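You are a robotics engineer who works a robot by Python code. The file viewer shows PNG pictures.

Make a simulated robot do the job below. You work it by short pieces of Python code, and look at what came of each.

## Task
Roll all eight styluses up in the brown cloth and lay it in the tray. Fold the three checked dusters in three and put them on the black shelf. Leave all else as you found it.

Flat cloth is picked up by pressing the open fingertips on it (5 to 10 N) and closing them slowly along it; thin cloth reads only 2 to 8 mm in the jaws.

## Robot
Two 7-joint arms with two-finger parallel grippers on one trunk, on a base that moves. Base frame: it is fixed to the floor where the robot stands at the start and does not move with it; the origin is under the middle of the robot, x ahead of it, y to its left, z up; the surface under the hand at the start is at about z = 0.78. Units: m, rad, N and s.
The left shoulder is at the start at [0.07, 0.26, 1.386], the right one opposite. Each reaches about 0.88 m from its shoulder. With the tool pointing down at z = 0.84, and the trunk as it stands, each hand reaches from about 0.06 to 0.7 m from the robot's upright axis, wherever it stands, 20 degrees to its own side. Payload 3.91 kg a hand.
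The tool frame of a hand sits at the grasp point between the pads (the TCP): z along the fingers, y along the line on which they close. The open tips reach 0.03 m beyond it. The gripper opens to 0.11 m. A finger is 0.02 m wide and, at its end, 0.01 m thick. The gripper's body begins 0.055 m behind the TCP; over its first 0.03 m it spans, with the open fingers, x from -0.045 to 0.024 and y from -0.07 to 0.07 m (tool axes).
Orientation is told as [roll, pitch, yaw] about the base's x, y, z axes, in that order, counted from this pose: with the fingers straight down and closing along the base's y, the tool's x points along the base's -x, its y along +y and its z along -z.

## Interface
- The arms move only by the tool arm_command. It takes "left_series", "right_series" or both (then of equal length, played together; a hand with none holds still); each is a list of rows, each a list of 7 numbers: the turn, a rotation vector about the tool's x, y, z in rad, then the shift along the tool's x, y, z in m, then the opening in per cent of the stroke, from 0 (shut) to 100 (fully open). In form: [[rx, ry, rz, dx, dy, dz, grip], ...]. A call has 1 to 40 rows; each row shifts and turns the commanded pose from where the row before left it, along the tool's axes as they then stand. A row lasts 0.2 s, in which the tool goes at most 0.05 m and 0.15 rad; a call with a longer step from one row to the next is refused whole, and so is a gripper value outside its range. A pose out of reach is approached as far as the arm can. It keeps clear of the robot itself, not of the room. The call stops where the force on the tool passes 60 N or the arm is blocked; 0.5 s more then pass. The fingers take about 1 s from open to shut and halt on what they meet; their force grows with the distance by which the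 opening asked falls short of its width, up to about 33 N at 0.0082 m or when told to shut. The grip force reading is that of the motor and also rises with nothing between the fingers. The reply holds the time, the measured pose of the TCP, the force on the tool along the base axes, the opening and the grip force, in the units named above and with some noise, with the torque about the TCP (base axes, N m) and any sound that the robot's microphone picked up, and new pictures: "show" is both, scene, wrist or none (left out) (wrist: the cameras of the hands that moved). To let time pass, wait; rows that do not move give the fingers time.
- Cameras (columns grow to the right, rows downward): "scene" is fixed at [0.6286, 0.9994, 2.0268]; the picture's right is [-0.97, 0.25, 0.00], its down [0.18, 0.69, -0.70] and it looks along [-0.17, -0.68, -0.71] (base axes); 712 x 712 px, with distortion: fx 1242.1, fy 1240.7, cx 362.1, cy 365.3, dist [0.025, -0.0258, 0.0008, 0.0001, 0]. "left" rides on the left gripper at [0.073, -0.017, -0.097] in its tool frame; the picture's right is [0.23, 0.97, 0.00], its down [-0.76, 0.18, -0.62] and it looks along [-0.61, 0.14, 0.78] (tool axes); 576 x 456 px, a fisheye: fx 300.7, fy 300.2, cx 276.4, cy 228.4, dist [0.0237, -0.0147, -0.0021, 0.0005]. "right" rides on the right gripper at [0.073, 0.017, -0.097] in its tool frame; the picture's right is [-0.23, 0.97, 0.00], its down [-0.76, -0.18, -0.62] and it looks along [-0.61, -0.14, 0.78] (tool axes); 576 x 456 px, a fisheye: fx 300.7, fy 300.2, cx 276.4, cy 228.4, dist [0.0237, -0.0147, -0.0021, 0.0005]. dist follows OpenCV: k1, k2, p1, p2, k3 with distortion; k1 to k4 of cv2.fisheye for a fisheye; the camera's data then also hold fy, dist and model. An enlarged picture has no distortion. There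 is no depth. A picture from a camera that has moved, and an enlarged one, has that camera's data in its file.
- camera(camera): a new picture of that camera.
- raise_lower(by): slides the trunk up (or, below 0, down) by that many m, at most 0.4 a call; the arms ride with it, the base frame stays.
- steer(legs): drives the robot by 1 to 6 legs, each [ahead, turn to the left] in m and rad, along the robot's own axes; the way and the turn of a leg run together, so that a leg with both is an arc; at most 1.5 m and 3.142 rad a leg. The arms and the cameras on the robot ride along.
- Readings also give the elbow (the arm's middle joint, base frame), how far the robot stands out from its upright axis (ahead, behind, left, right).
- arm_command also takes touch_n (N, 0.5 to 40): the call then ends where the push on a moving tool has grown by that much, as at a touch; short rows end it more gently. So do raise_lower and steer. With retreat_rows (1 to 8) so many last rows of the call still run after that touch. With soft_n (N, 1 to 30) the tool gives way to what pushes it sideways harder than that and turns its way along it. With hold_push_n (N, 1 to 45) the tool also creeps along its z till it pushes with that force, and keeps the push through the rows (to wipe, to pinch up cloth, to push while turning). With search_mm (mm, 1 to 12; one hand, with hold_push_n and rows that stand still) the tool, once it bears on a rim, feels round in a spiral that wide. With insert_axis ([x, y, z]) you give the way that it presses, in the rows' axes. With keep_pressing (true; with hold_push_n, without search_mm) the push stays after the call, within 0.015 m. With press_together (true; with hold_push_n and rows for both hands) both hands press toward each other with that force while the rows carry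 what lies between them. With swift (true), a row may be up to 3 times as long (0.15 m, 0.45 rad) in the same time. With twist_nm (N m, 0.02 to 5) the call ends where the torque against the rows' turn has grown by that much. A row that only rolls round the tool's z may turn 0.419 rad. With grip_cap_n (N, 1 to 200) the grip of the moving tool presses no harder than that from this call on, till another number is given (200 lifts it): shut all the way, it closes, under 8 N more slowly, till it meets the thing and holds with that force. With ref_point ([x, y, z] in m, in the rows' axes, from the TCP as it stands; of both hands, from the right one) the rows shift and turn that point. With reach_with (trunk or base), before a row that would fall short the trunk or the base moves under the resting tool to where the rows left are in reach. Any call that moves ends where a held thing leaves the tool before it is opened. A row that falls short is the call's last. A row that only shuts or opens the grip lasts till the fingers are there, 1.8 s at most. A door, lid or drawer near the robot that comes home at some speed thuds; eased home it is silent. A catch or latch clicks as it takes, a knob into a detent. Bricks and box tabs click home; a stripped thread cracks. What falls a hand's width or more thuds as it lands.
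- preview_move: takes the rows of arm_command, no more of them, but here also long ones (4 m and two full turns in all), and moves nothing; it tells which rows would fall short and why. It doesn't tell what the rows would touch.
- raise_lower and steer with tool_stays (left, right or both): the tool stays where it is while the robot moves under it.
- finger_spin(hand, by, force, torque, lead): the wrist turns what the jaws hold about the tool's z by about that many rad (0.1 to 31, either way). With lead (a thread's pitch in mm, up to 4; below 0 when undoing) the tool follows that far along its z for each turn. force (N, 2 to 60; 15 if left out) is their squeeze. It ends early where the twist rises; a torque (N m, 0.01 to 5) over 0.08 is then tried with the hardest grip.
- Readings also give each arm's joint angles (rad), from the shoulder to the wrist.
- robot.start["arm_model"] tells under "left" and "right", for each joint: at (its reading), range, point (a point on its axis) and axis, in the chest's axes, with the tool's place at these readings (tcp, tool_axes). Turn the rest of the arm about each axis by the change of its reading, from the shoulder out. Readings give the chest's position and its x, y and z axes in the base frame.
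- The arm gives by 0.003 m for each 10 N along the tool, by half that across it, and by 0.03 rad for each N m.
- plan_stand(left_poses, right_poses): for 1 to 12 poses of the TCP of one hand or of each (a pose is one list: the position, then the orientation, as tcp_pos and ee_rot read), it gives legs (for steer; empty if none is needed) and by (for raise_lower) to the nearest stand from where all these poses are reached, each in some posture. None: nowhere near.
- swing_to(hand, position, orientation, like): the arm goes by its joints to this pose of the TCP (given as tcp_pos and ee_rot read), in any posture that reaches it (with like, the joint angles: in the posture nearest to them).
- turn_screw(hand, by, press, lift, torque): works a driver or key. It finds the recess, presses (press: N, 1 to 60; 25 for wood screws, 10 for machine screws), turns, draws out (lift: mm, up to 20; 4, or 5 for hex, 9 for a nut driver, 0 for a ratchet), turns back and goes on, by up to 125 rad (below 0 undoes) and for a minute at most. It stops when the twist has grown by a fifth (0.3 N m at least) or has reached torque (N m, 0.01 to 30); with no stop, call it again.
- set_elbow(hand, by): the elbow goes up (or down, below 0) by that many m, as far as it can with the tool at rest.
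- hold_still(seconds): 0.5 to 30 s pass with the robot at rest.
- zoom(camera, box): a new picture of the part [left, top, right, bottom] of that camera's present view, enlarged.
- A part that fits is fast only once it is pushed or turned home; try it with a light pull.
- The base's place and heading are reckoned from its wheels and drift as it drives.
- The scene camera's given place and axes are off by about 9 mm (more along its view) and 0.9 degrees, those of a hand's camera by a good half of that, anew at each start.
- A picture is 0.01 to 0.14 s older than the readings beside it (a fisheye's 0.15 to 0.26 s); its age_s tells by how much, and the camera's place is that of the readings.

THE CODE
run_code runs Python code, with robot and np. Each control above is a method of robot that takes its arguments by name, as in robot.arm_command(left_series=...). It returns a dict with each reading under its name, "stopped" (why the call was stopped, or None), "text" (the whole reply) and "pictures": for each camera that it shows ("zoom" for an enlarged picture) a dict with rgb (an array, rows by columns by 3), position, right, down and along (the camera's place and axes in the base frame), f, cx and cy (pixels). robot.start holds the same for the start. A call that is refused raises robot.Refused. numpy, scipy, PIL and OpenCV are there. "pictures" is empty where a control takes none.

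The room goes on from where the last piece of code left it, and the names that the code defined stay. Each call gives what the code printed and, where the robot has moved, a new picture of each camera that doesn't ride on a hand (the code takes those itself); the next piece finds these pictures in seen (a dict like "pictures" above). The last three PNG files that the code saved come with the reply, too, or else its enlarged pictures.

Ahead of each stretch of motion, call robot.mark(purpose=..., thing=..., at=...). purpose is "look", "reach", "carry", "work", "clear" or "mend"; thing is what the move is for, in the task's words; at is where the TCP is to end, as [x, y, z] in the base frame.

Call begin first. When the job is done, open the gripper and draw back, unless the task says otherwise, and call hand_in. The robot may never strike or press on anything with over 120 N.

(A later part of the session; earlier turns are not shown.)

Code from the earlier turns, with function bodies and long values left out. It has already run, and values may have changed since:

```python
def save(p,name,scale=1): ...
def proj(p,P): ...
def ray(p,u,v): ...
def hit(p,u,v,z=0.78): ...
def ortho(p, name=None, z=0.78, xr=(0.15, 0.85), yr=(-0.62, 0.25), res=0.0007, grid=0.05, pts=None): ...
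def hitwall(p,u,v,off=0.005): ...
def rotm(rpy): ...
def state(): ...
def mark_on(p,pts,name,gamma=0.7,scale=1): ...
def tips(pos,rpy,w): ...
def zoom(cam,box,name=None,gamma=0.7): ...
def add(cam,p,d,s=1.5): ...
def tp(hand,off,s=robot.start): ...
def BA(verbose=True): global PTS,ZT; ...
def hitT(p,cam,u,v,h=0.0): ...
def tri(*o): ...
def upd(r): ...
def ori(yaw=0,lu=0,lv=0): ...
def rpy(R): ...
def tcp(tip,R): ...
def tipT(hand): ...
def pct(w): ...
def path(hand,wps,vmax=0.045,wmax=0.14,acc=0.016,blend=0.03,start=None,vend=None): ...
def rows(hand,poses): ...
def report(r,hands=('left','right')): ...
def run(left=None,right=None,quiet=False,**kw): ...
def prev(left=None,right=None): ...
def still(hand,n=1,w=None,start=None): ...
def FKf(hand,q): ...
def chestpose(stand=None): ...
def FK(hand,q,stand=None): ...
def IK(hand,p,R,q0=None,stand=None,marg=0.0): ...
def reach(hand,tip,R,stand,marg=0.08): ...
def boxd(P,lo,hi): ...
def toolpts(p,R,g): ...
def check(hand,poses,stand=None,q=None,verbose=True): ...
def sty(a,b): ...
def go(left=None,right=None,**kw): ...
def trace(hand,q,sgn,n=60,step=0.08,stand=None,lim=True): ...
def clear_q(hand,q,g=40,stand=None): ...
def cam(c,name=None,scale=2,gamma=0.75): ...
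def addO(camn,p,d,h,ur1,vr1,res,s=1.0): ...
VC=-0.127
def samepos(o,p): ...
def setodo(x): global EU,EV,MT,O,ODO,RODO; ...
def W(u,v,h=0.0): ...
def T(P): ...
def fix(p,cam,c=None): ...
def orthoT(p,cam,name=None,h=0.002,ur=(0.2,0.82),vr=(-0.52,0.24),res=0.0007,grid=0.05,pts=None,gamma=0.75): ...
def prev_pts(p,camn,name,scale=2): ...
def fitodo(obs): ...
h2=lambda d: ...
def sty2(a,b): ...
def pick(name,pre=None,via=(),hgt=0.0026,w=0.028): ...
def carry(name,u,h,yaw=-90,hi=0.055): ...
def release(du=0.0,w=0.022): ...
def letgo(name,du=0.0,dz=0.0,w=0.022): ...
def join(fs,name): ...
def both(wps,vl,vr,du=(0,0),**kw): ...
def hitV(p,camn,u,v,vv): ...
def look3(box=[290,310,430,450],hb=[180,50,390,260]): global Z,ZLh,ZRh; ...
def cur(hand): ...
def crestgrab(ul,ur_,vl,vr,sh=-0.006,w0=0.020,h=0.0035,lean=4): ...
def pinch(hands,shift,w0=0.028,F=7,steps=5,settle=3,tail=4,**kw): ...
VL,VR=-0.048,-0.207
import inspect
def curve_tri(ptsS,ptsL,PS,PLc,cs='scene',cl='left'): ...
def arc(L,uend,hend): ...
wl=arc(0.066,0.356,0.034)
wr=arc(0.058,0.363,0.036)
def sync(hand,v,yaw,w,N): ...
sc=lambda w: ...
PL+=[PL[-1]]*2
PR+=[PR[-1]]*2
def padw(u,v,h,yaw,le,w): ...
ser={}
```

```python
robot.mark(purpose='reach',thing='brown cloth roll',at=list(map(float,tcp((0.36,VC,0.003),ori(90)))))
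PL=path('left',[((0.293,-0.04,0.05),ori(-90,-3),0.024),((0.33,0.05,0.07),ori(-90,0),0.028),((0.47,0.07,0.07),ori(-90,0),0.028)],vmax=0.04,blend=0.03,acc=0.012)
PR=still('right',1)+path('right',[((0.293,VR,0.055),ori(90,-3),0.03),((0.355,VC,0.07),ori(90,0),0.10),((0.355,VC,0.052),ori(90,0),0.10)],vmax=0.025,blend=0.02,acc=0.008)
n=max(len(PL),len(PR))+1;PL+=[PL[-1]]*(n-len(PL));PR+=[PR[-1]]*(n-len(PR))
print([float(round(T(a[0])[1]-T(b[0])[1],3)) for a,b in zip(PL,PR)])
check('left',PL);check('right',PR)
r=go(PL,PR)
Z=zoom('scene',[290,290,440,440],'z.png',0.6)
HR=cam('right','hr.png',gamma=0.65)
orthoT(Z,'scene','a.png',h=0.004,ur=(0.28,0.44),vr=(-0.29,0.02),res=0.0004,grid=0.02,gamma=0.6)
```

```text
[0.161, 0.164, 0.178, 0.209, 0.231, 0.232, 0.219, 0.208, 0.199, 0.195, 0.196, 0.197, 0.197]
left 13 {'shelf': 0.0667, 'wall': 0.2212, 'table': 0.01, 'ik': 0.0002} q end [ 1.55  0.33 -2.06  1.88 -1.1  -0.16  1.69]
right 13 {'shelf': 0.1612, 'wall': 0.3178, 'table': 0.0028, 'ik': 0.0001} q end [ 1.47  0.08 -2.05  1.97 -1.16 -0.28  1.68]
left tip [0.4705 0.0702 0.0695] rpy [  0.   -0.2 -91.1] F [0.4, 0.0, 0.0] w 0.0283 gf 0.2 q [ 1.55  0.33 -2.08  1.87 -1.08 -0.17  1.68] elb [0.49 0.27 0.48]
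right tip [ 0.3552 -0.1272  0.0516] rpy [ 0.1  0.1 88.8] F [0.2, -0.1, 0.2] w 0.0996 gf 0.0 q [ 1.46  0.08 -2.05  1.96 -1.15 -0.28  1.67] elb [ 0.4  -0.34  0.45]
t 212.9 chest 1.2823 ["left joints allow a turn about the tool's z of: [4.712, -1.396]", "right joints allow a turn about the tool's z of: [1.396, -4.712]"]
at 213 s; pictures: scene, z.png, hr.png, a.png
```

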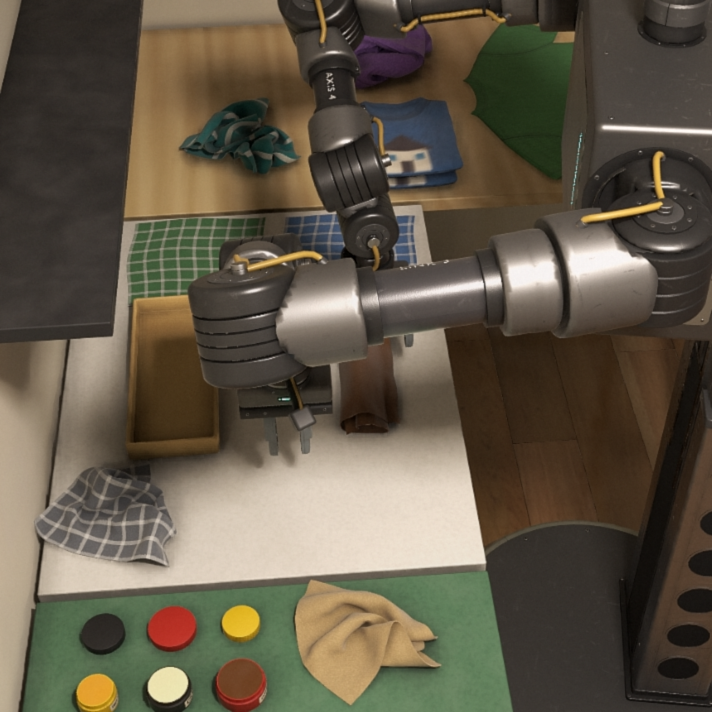

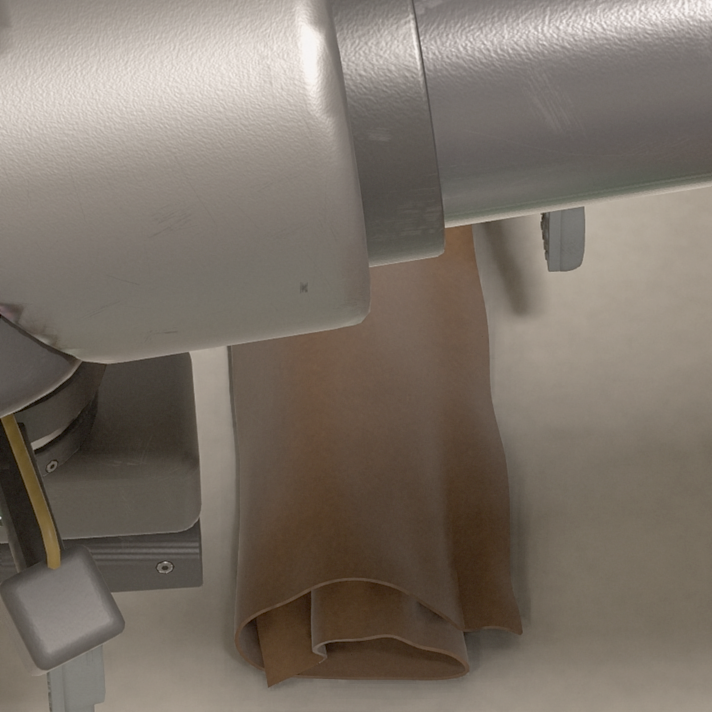

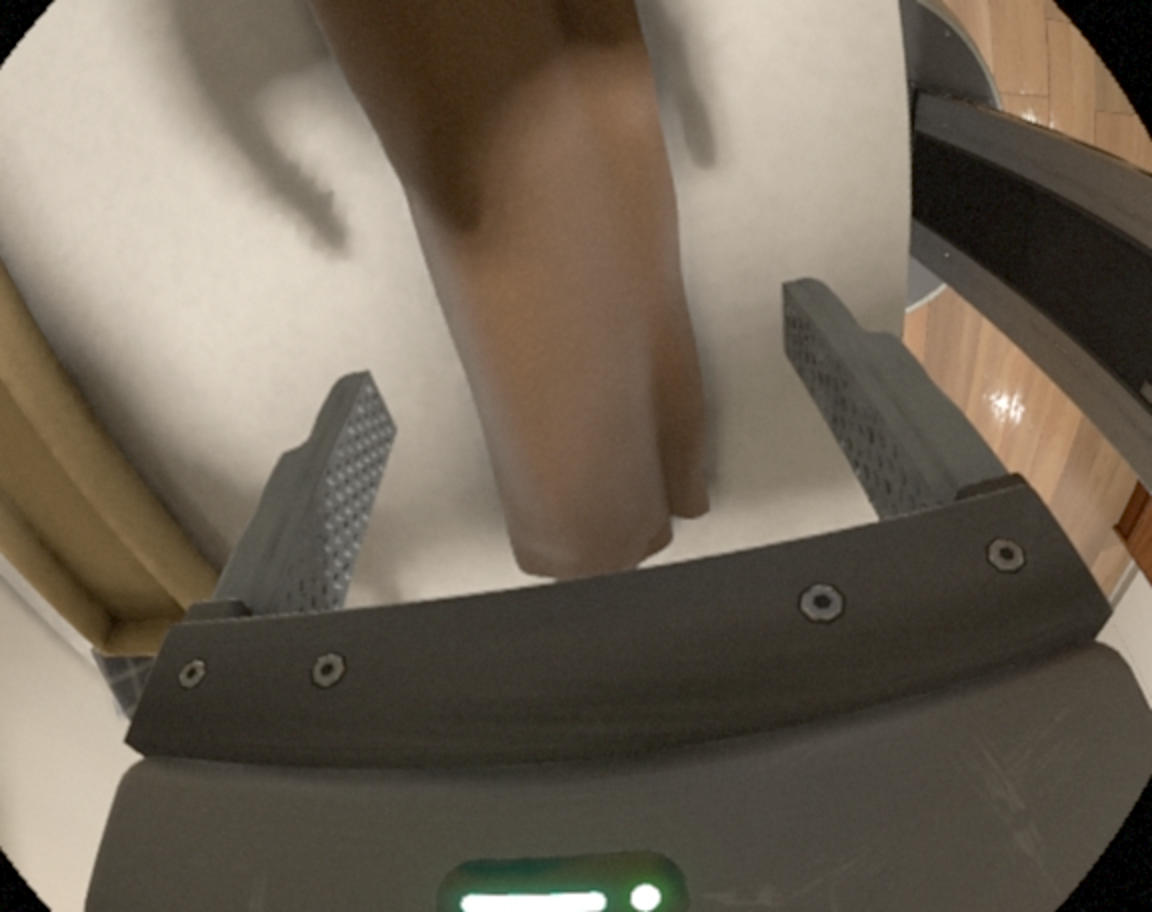

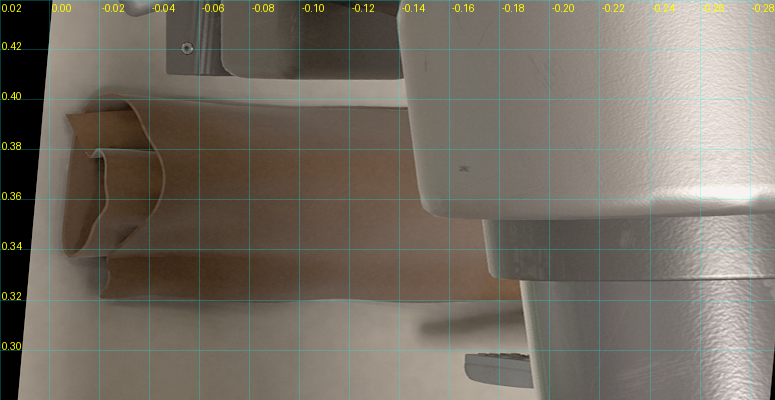

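```python
print(curve_tri([(472,225),(480,280),(490,350),(493,400),(507,460),(510,540),(520,630)],[(648/2,60/2),(665/2,150/2),(678/2,230/2),(686/2,310/2),(703/2,400/2),(706/2,490/2)],Z,HR,'scene','right'))
print(curve_tri([(228,350),(233,420),(240,520),(240,610)],[(405/2,190/2),(445/2,320/2),(485/2,440/2)],Z,HR,'scene','right'))
for le in (0,-10,-20,-25):
    P=path('right',[((0.367,VC,0.003),ori(90),0.05),((0.37,VC,0.07),ori(90),0.045),((0.625,-0.135,0.07),ori(90,le),0.045),((0.63,-0.135,0.015),ori(90,le),0.045)],vmax=0.03)
    check('right',P)
HL=cam('left','hl.png',gamma=0.65)
orthoT(HL,'left','b.png',h=0.029,ur=(0.52,0.72),vr=(-0.31,0.04),res=0.0005,grid=0.02,gamma=0.6)
```

```text
[array([ 0.3195, -0.1889,  0.0085]), array([ 0.3203, -0.1641,  0.0125]), array([ 0.319 , -0.1368,  0.0015]), array([ 0.3207, -0.1116,  0.0055]), array([ 0.3226, -0.0952,  0.032 ]), array([ 0.3215, -0.0366,  0.0085])]
[array([ 0.3946, -0.1682,  0.    ]), array([ 0.3967, -0.1236,  0.    ]), array([ 0.3979, -0.0749,  0.002 ])]
right 15 {'shelf': 0.0115, 'wall': 0.099, 'table': 0.015, 'ik': 0.009} q end [ 1.28 -0.38 -2.57  0.25 -0.91  0.71  0.87]
right 15 {'shelf': 0.0271, 'wall': 0.1146, 'table': 0.0097, 'ik': 0.0001} q end [ 1.38 -0.18 -2.2   0.72 -0.9   0.16  0.9 ]
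right 15 {'shelf': 0.0561, 'wall': 0.1253, 'table': 0.0046, 'ik': 0.0001} q end [ 1.39 -0.07 -2.15  1.02 -0.81 -0.17  1.  ]
right 15 {'shelf': 0.0723, 'wall': 0.1264, 'table': 0.0021, 'ik': 0.0001} q end [ 1.39 -0.03 -2.15  1.12 -0.76 -0.31  1.03]
at 213 s; pictures: hl.png, b.png
```

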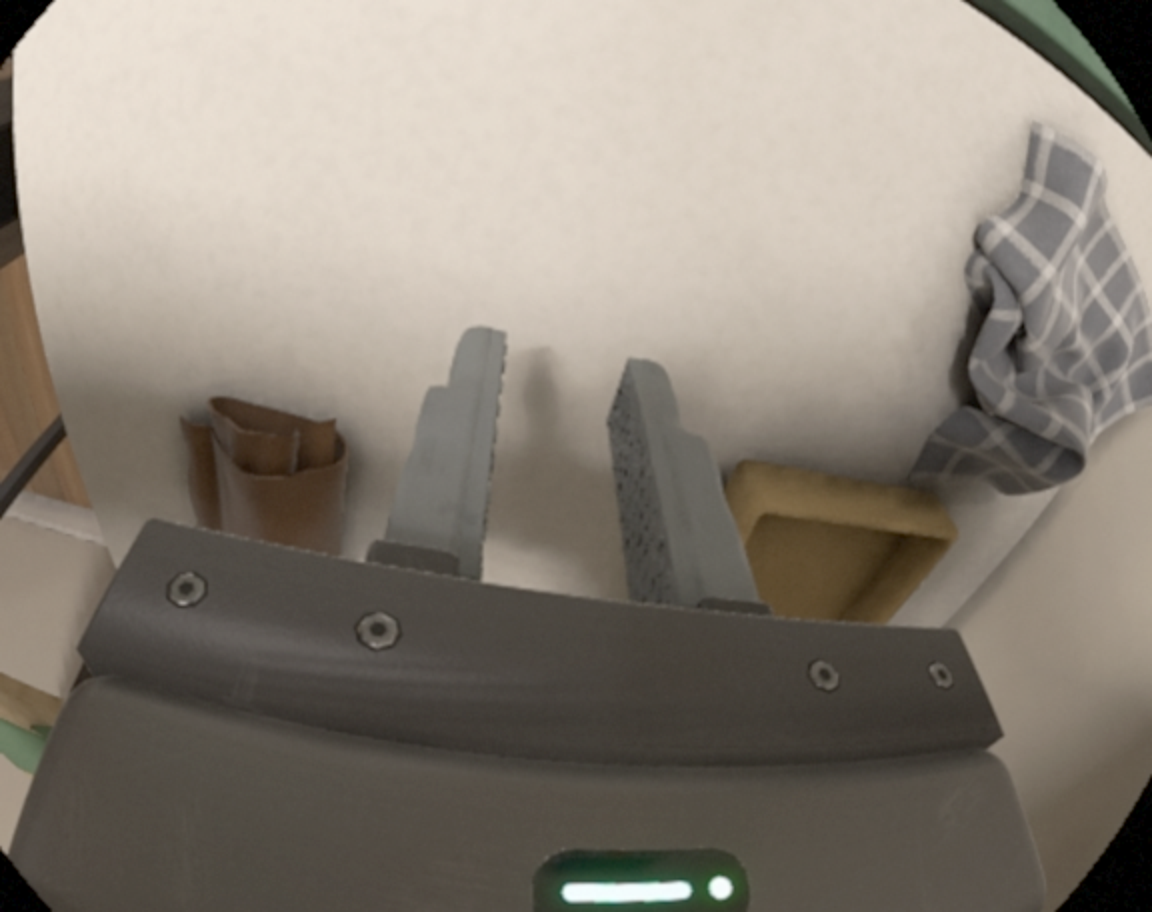

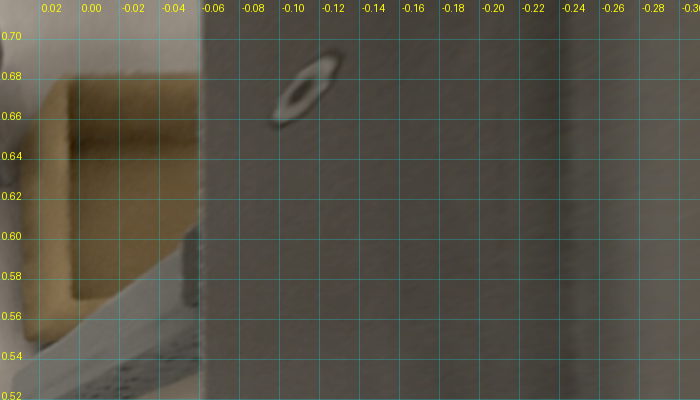

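```python
PR=path('right',[((0.3585,VC,0.03),ori(90),0.092),((0.3585,VC,0.0016),ori(90),0.088)],vmax=0.02,blend=0.01,acc=0.008)
R=ori(90)
for c,w in ((0.3595,0.082),(0.3625,0.075),(0.3655,0.068),(0.3665,0.062),(0.3665,0.055)):
    PR.append((tcp((c,VC,0.0016),R),R,pct(w)))
PR+=[(PR[-1][0],R,pct(0.0))]+[(PR[-1][0],R,pct(0.0))]*2
r=go(None,PR,grip_cap_n=15)
Z=zoom('scene',[290,290,440,440],'z.png',0.6)
HR=cam('right','hr.png',gamma=0.65)
```

```text
right tip [ 0.3661 -0.1268  0.0012] rpy [-0.1 -0.2 89. ] F [0.0, 0.0, 3.1] w 0.0382 gf 16.7 q [ 1.36  0.08 -2.09  1.8  -1.08 -0.33  1.53] elb [ 0.39 -0.33  0.41]
t 217.8 chest 1.2823 ["right joints allow a turn about the tool's z of: [1.571, -4.712]"]
at 218 s; pictures: scene, z.png, hr.png
```

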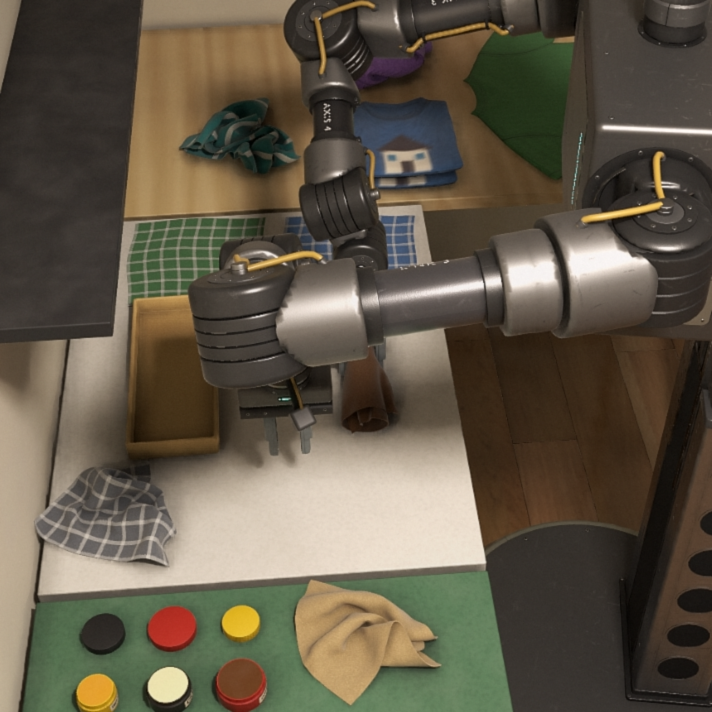

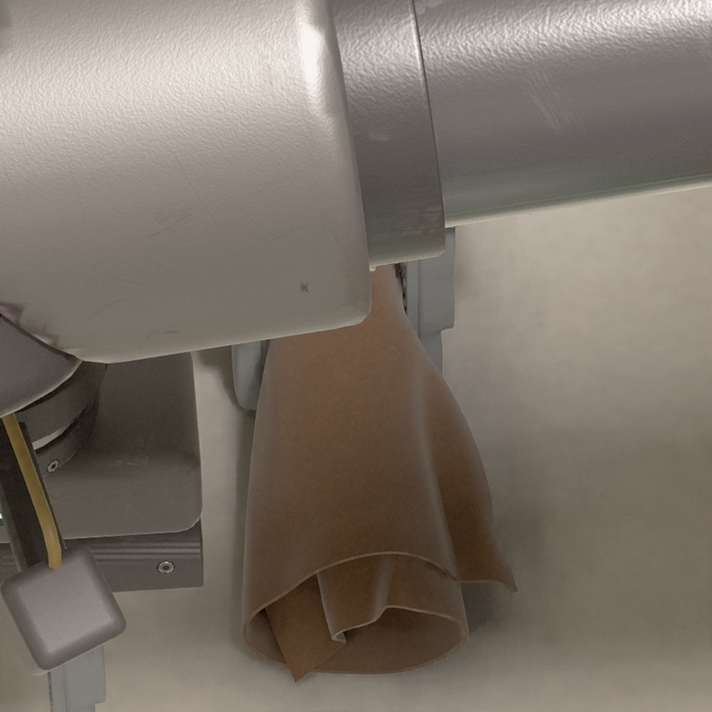

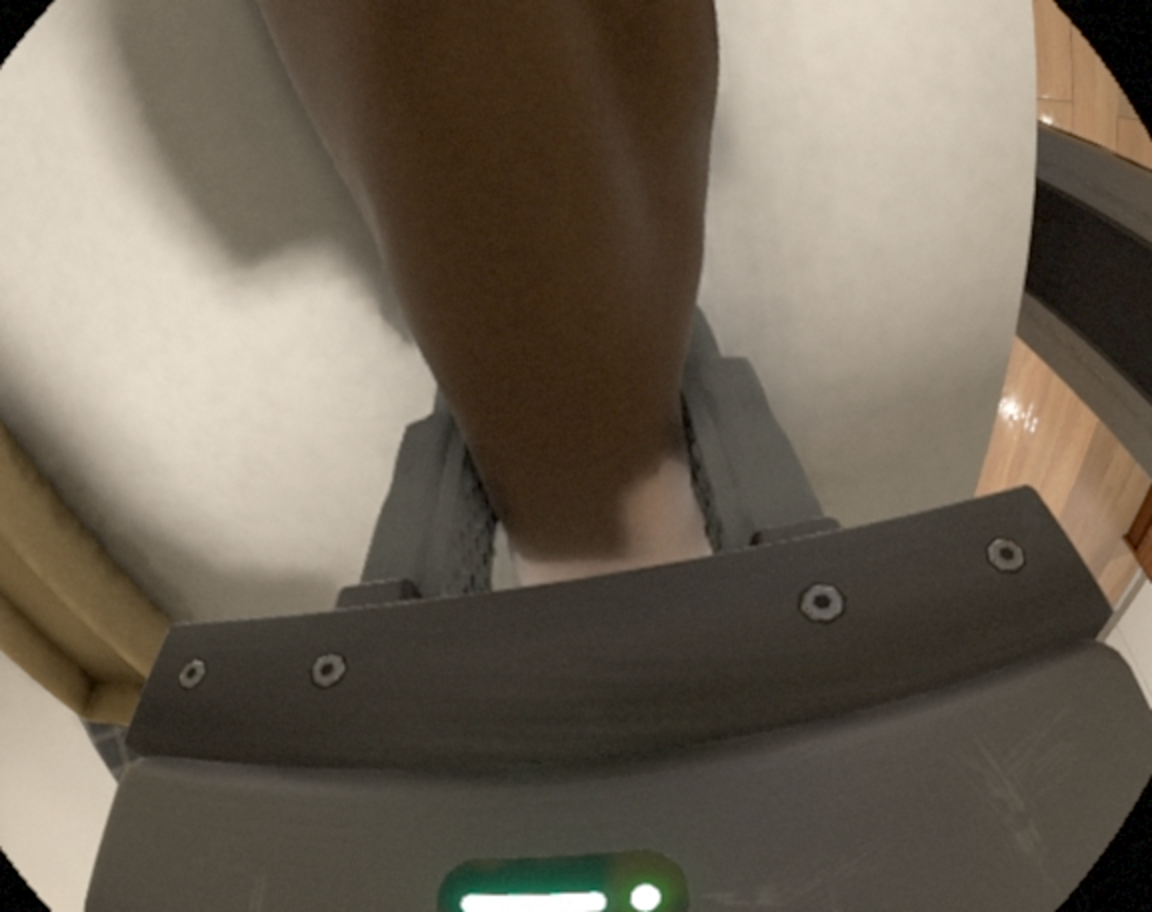

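```python
robot.mark(purpose='carry',thing='brown cloth roll',at=list(map(float,tcp((0.625,-0.133,0.02),ori(90,-30)))))
PR=path('right',[((0.368,VC,0.03),ori(90),0.0)],vmax=0.006,acc=0.002)
PR+=[PR[-1]]*2
r=go(None,PR)
Z=zoom('scene',[290,290,440,440],'z.png',0.6)
HR=cam('right','hr.png',gamma=0.65)
ZL=zoom('left',[60,160,200,300],'zl.png',0.6)
```

```text
right tip [ 0.3682 -0.1272  0.0308] rpy [ 0.   0.3 88.4] F [-0.1, 0.0, -1.1] w 0.0382 gf 15.9 q [ 1.42  0.07 -2.07  1.86 -1.12 -0.28  1.6 ] elb [ 0.39 -0.33  0.43]
t 220.1 chest 1.2824 ["right joints allow a turn about the tool's z of: [1.396, -4.712]"]
at 220 s; pictures: scene, z.png, hr.png, zl.png
```

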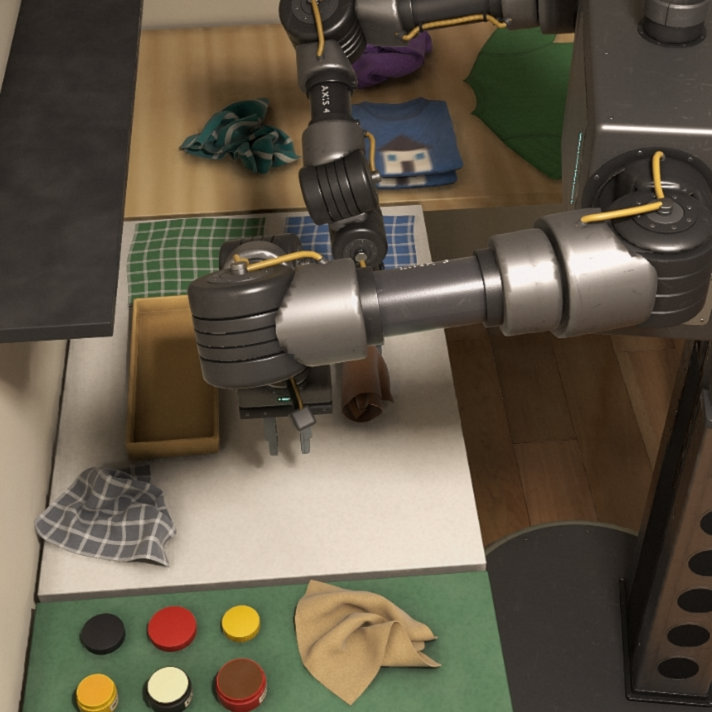

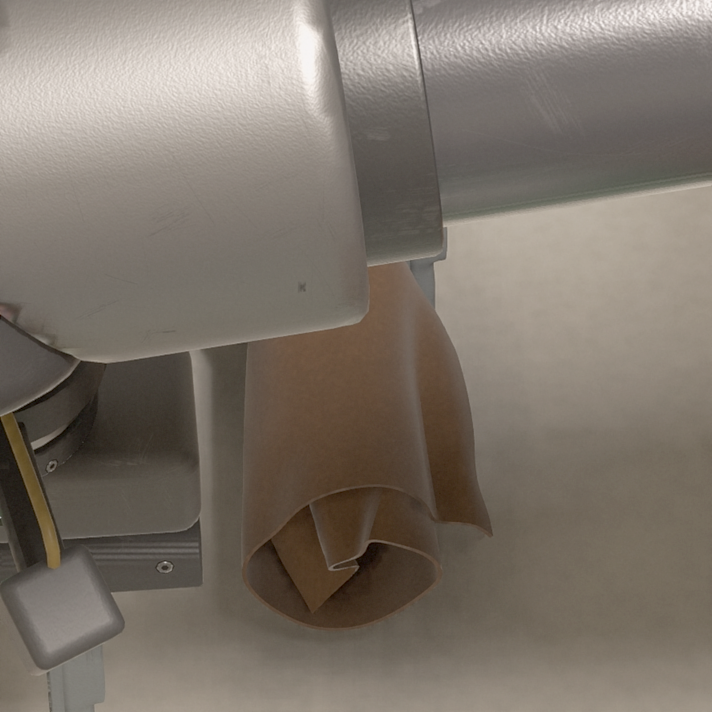

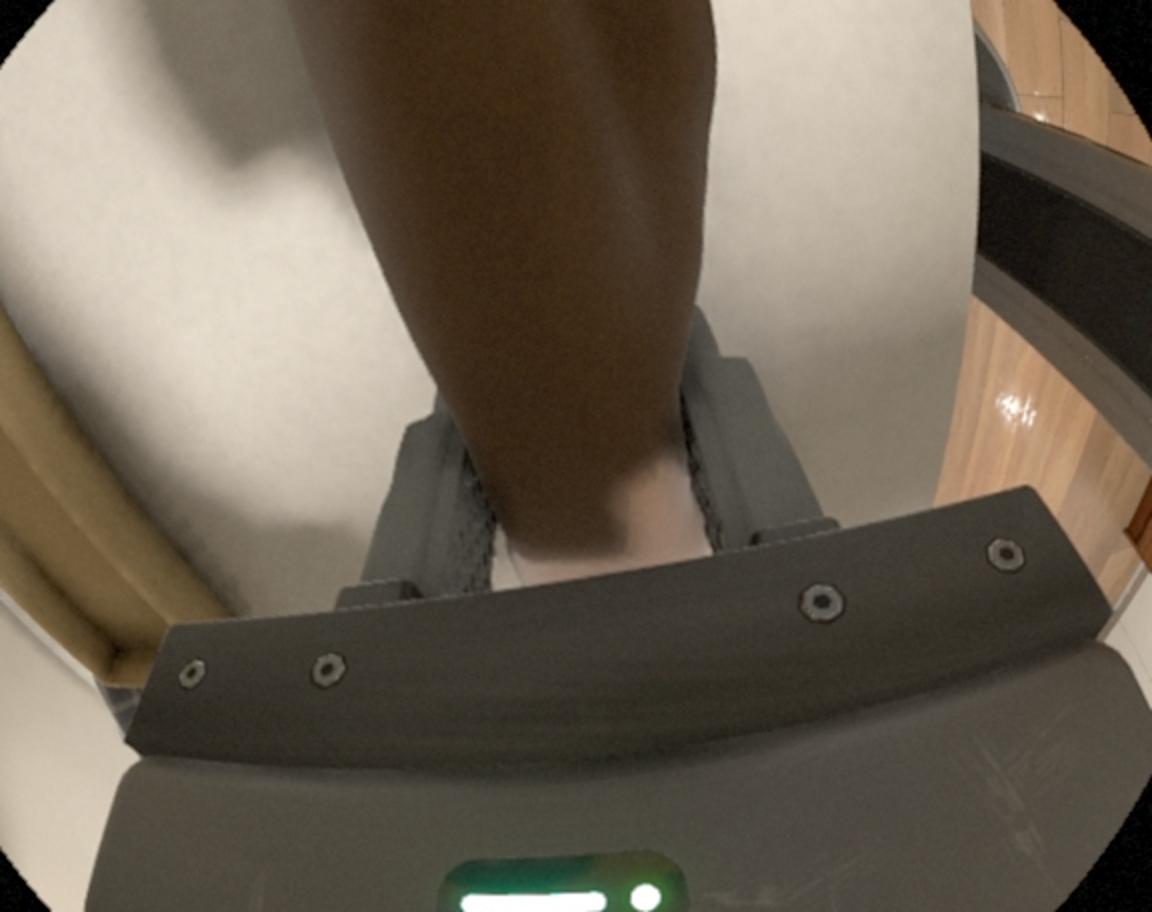

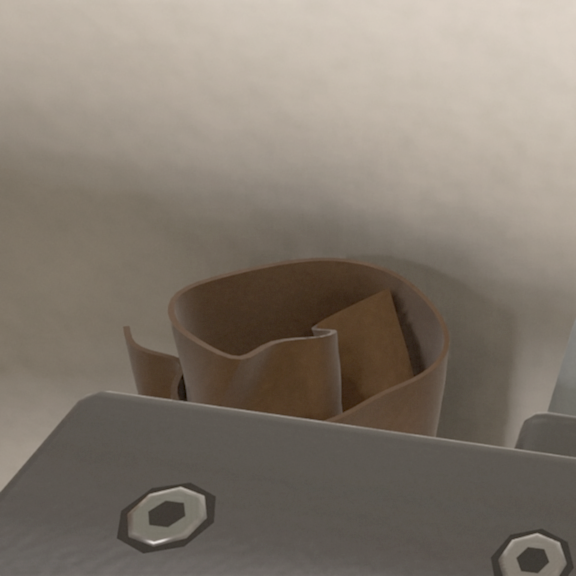

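```python
print('bottom',tri((Z,'scene',330,628),(ZL,'left',335,259)),'inner corner',tri((Z,'scene',313,612),(ZL,'left',389,290)),'outer corner',tri((Z,'scene',491,536),(ZL,'left',127,326)))
ZT_=zoom('scene',[90,280,280,470],None)
orthoT(ZT_,'scene','a.png',h=0.029,ur=(0.53,0.72),vr=(-0.31,0.04),res=0.0004,grid=0.02,gamma=0.6)
```

```text
bottom (array([0.3769, 0.0003, 0.0344]), np.float64(0.00015957132367416585)) inner corner (array([ 0.3801, -0.0243,  0.0146]), np.float64(0.00029675216986322126)) outer corner (array([ 0.3292, -0.0288,  0.0364]), np.float64(0.00023980678876830478))
at 220 s; pictures: a.png
```

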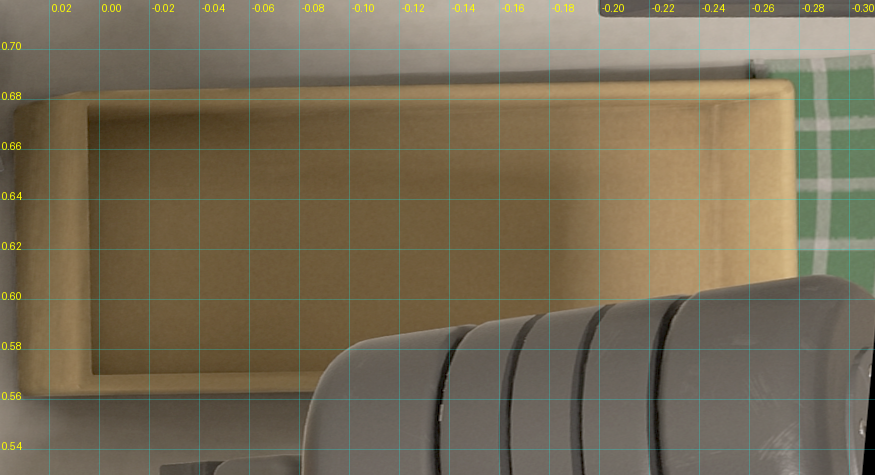

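```python
PR=path('right',[((0.40,-0.128,0.064),ori(90,-2),0.0),((0.55,-0.132,0.066),ori(90.5,-10),0.0),((0.628,-0.132,0.064),ori(90.8,-13),0.0),((0.628,-0.132,0.046),ori(90.8,-13),0.0)],vmax=0.028,acc=0.005,blend=0.018)
PR+=[PR[-1]]
check('right',PR)
r=go(None,PR)
Z=zoom('scene',[90,280,280,470],'z.png',0.6)
HR=cam('right','hr.png',gamma=0.65)
ZL=zoom('left',[330,180,500,350],'zl.png',0.6)
```

```text
right 19 {'shelf': 0.033, 'wall': 0.1212, 'table': 0.033, 'ik': 0.0002} q end [ 1.45 -0.11 -2.14  0.94 -0.92  0.03  0.97]
STOPPED: stopped in row 6 (right hand): the held thing left the tool; the commanded pose is now the measured one
right tip [ 0.4235 -0.1283  0.0636] rpy [-2.9  0.1 89. ] F [0.0, -0.1, 0.2] w 0.0 gf 26.1 q [ 1.5   0.08 -2.02  1.78 -1.13 -0.22  1.5 ] elb [ 0.4  -0.34  0.46]
t 222.8 chest 1.2824 ["right joints allow a turn about the tool's z of: [1.571, -4.712]", 'stopped in row 6 (right hand): the held thing left the tool; the commanded pose is now the measured one']
at 223 s; pictures: scene, z.png, hr.png, zl.png
```

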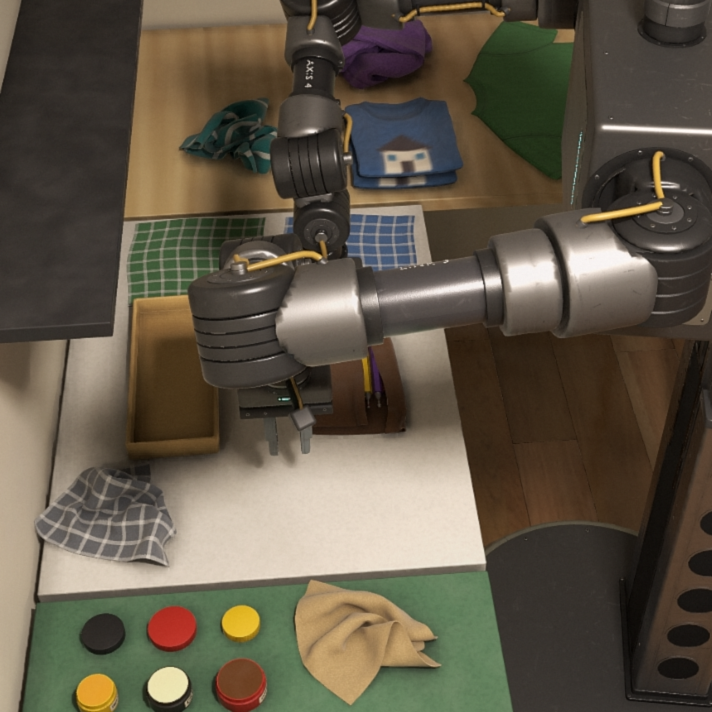

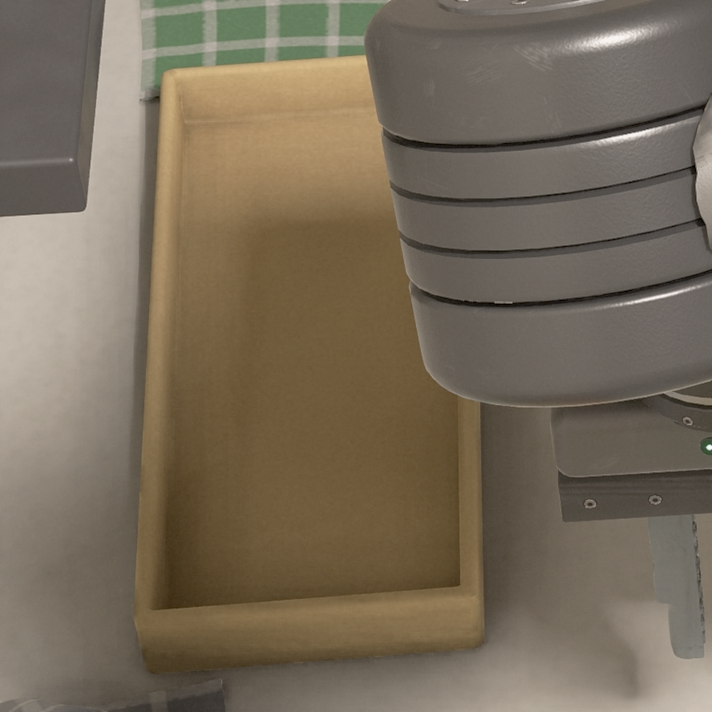

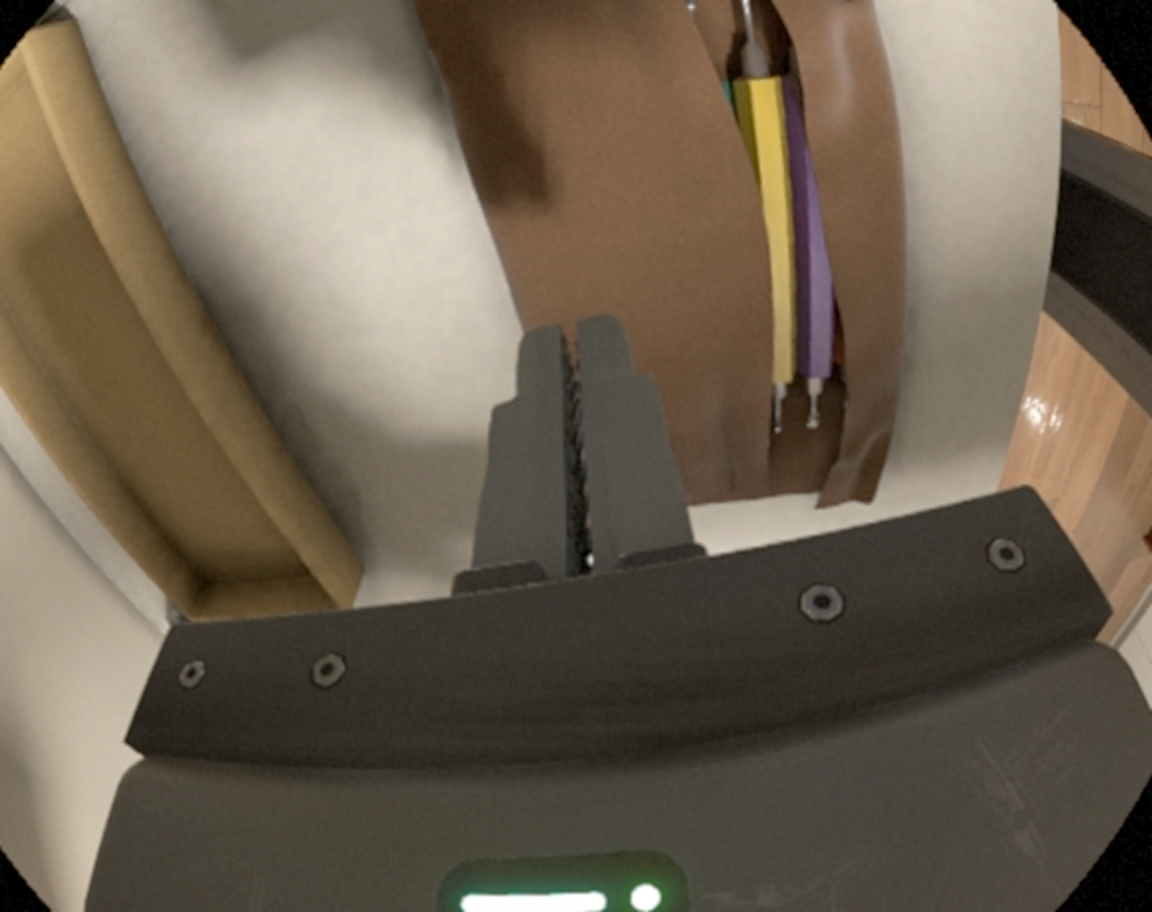

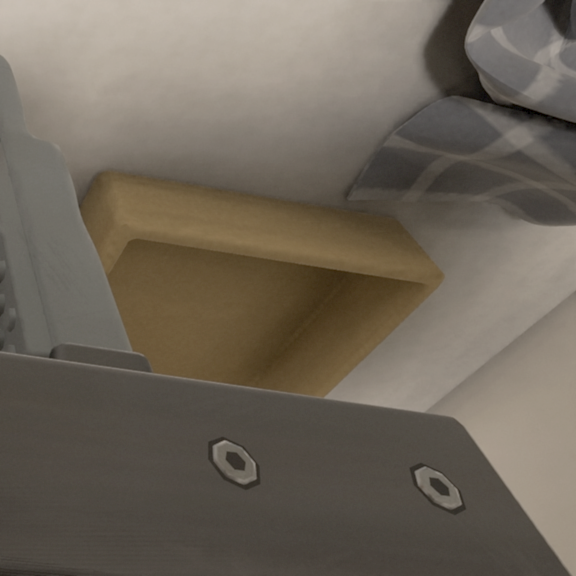

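```python
Z=zoom('scene',[290,310,430,450],'z.png',0.6)
ZL=zoom('left',[40,130,240,330],'zl.png',0.6)
HR=cam('right')
orthoT(HR,'right','a.png',h=0.01,ur=(0.28,0.50),vr=(-0.29,0.02),res=0.0004,grid=0.02,gamma=0.6)
print(r['text'])
```

```text
time_s: 222.8
left_tcp_pos: [0.4743, -0.0216, 0.8792]
left_ee_rot: [0.0, -0.003, -1.764]
left_contact_force: [0.2, 0.0, -0.1]
left_torque: [-0.01, 0.02, -0.01]
left_grip_width: 0.0283
left_grip_force: 0.1
left_joint angles: [1.546, 0.326, -2.075, 1.866, -1.08, -0.166, 1.677]
left_elbow: [0.535, 0.175, 1.258]
right_tcp_pos: [0.3883, -0.2066, 0.8736]
right_ee_rot: [-0.051, 0.002, 1.379]
right_contact_force: [0.0, -0.1, 0.2]
right_torque: [0.01, -0.01, -0.01]
right_grip_width: 0.0
right_grip_force: 26.1
right_joint angles: [1.499, 0.084, -2.025, 1.782, -1.131, -0.215, 1.503]
right_elbow: [0.323, -0.407, 1.242]
right joints allow a turn about the tool's z of: [1.571, -4.712]
trunk travel left (down, up): [-0.792, 0.148]
robot x, y, heading: [-0.0006, -0.0001, -0.364]
stands out: [0.51, 0.28, 0.43, 0.33]
chest position: [0.0003, 0.0, 1.2824]
chest axes: [[0.9331, -0.3597, -0.0002], [0.3597, 0.9331, 0.0], [0.0002, 0.0, 1.0]]
stopped in row 6 (right hand): the held thing left the tool; the commanded pose is now the measured one
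at 223 s; pictures: z.png, zl.png, a.png
```

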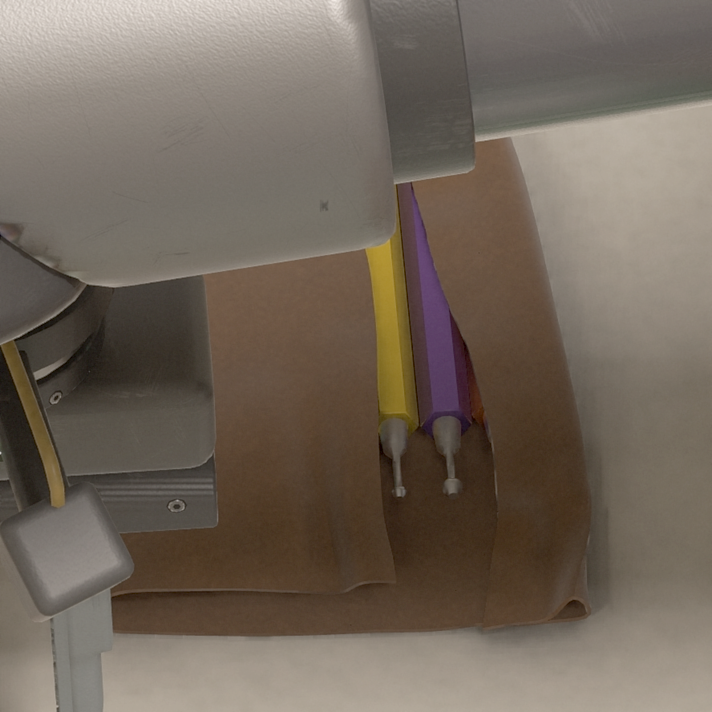

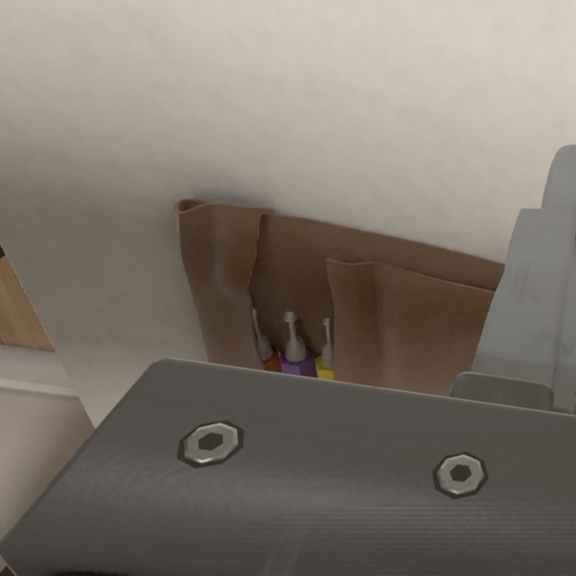

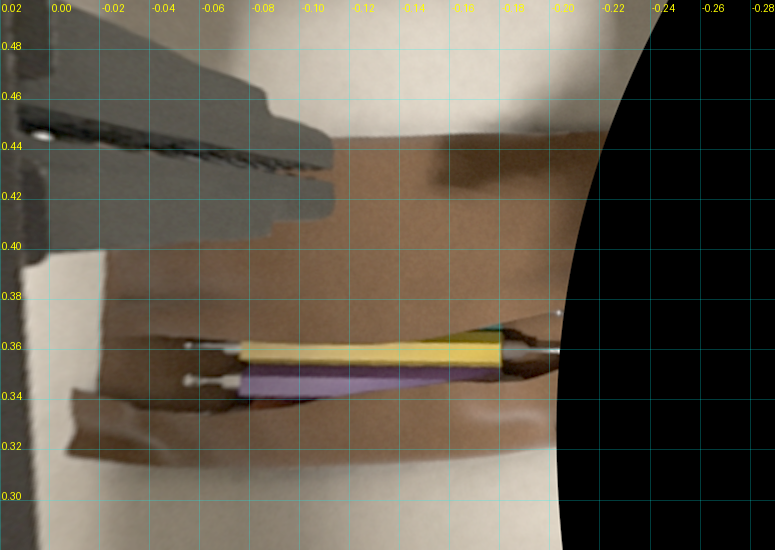

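```python
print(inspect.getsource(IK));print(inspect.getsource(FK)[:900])
for le in (0,-10,-15,-20,-25):
    for hand,v,yaw in (('left',-0.039,-90),('right',-0.229,90)):
        P=path(hand,[((0.42,v,0.01),ori(yaw),0.0),((0.45,v,0.07),ori(yaw),0.0),((0.625,v,0.07),ori(yaw,le),0.0),((0.625,v,0.008),ori(yaw,le),0.06)],vmax=0.03)
        print(le,end=' ');check(hand,P)
```

```text
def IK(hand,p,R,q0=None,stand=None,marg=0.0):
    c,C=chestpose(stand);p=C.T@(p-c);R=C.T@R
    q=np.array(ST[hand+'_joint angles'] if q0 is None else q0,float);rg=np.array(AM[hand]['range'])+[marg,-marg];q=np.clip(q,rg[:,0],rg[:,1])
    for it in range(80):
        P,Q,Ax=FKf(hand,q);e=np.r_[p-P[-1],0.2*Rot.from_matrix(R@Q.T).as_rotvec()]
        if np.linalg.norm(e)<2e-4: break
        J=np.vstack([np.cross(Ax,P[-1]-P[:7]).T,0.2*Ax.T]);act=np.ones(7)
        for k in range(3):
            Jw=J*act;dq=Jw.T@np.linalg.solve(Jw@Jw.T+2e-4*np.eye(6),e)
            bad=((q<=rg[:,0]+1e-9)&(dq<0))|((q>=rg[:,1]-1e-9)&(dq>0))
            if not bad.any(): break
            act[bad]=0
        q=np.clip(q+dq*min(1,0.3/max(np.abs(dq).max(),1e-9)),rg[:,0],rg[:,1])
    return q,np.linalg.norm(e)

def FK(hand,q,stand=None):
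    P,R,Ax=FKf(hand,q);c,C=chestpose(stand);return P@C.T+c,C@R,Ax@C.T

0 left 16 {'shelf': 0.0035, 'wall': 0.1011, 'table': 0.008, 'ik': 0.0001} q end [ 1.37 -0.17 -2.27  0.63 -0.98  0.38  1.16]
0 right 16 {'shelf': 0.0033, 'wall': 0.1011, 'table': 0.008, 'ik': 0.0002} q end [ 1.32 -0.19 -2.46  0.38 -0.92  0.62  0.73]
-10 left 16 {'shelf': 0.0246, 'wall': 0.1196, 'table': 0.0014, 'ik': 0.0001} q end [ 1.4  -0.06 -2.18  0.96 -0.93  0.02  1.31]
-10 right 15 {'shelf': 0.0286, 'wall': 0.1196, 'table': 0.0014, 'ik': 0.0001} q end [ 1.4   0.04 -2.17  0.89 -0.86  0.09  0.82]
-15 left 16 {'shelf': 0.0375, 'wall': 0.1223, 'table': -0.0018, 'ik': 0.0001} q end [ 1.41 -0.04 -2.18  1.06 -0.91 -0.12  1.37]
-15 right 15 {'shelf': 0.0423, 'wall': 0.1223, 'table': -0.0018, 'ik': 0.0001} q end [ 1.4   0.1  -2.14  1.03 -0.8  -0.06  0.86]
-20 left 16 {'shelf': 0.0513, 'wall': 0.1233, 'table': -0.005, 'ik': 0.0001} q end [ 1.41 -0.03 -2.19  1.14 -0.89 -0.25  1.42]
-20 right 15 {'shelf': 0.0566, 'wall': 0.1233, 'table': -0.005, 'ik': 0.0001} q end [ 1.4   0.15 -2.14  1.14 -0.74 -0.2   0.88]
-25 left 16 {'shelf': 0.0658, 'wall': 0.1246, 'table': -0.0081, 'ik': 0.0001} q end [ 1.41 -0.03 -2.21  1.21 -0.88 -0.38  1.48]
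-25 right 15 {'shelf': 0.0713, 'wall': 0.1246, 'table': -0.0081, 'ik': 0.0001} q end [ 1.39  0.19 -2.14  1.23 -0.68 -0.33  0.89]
at 223 s; pictures: none, as the robot has not moved
```

```python
robot.mark(purpose='mend',thing='brown cloth',at=list(map(float,tcp((0.352,-0.033,0.004),ori(-90)))))
PR=path('right',[((0.362,-0.222,0.06),ori(90),0.0),((0.362,-0.222,0.04),ori(90),0.0)],vmax=0.03,blend=0.015,acc=0.01)
PL=still('left',1)+path('left',[((0.352,-0.033,0.06),ori(-90),0.0),((0.352,-0.033,0.04),ori(-90),0.0)],vmax=0.035,blend=0.015,acc=0.01)
n=max(len(PL),len(PR))+1;PL+=[PL[-1]]*(n-len(PL));PR+=[PR[-1]]*(n-len(PR))
print([float(round(T(a[0])[1]-T(b[0])[1],3)) for a,b in zip(PL,PR)])
r=go(PL,PR,grip_cap_n=200)
Z=zoom('scene',[270,310,410,450],'z.png',0.6)
HL=cam('left');HR=cam('right')
orthoT(HL,'left','b.png',h=0.008,ur=(0.28,0.48),vr=(-0.13,0.03),res=0.0003,grid=0.02,gamma=0.6)
orthoT(HR,'right','c.png',h=0.008,ur=(0.28,0.48),vr=(-0.29,-0.13),res=0.0003,grid=0.02,gamma=0.6)
join(['b.png','c.png'],'a.png')
ZLh=zoom('left',[130,20,430,320],'z2.png',0.6);ZRh=zoom('right',[130,20,430,320],'z3.png',0.6);join(['z2.png','z3.png'],'z4.png')
```

```text
[0.202, 0.209, 0.218, 0.224, 0.223, 0.218, 0.208, 0.196, 0.189, 0.189, 0.189, 0.189]
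left tip [ 0.3519 -0.033   0.0397] rpy [  0.   -0.1 -91.1] F [0.4, 0.0, 0.1] w 0.0 gf 26.0 q [ 1.42 -0.02 -2.05  1.91 -1.16 -0.3   2.08] elb [0.47 0.14 0.43]
right tip [ 0.3621 -0.2224  0.04  ] rpy [ 0.1 -0.3 89. ] F [0.0, -0.3, 0.1] w 0.0 gf 25.8 q [ 1.46  0.34 -2.1   2.   -1.08 -0.32  1.43] elb [ 0.36 -0.43  0.45]
t 225.5 chest 1.2825 ["left joints allow a turn about the tool's z of: [5.236, -0.873]", "right joints allow a turn about the tool's z of: [1.571, -4.538]"]
at 226 s; pictures: scene, z.png, a.png, z4.png
```

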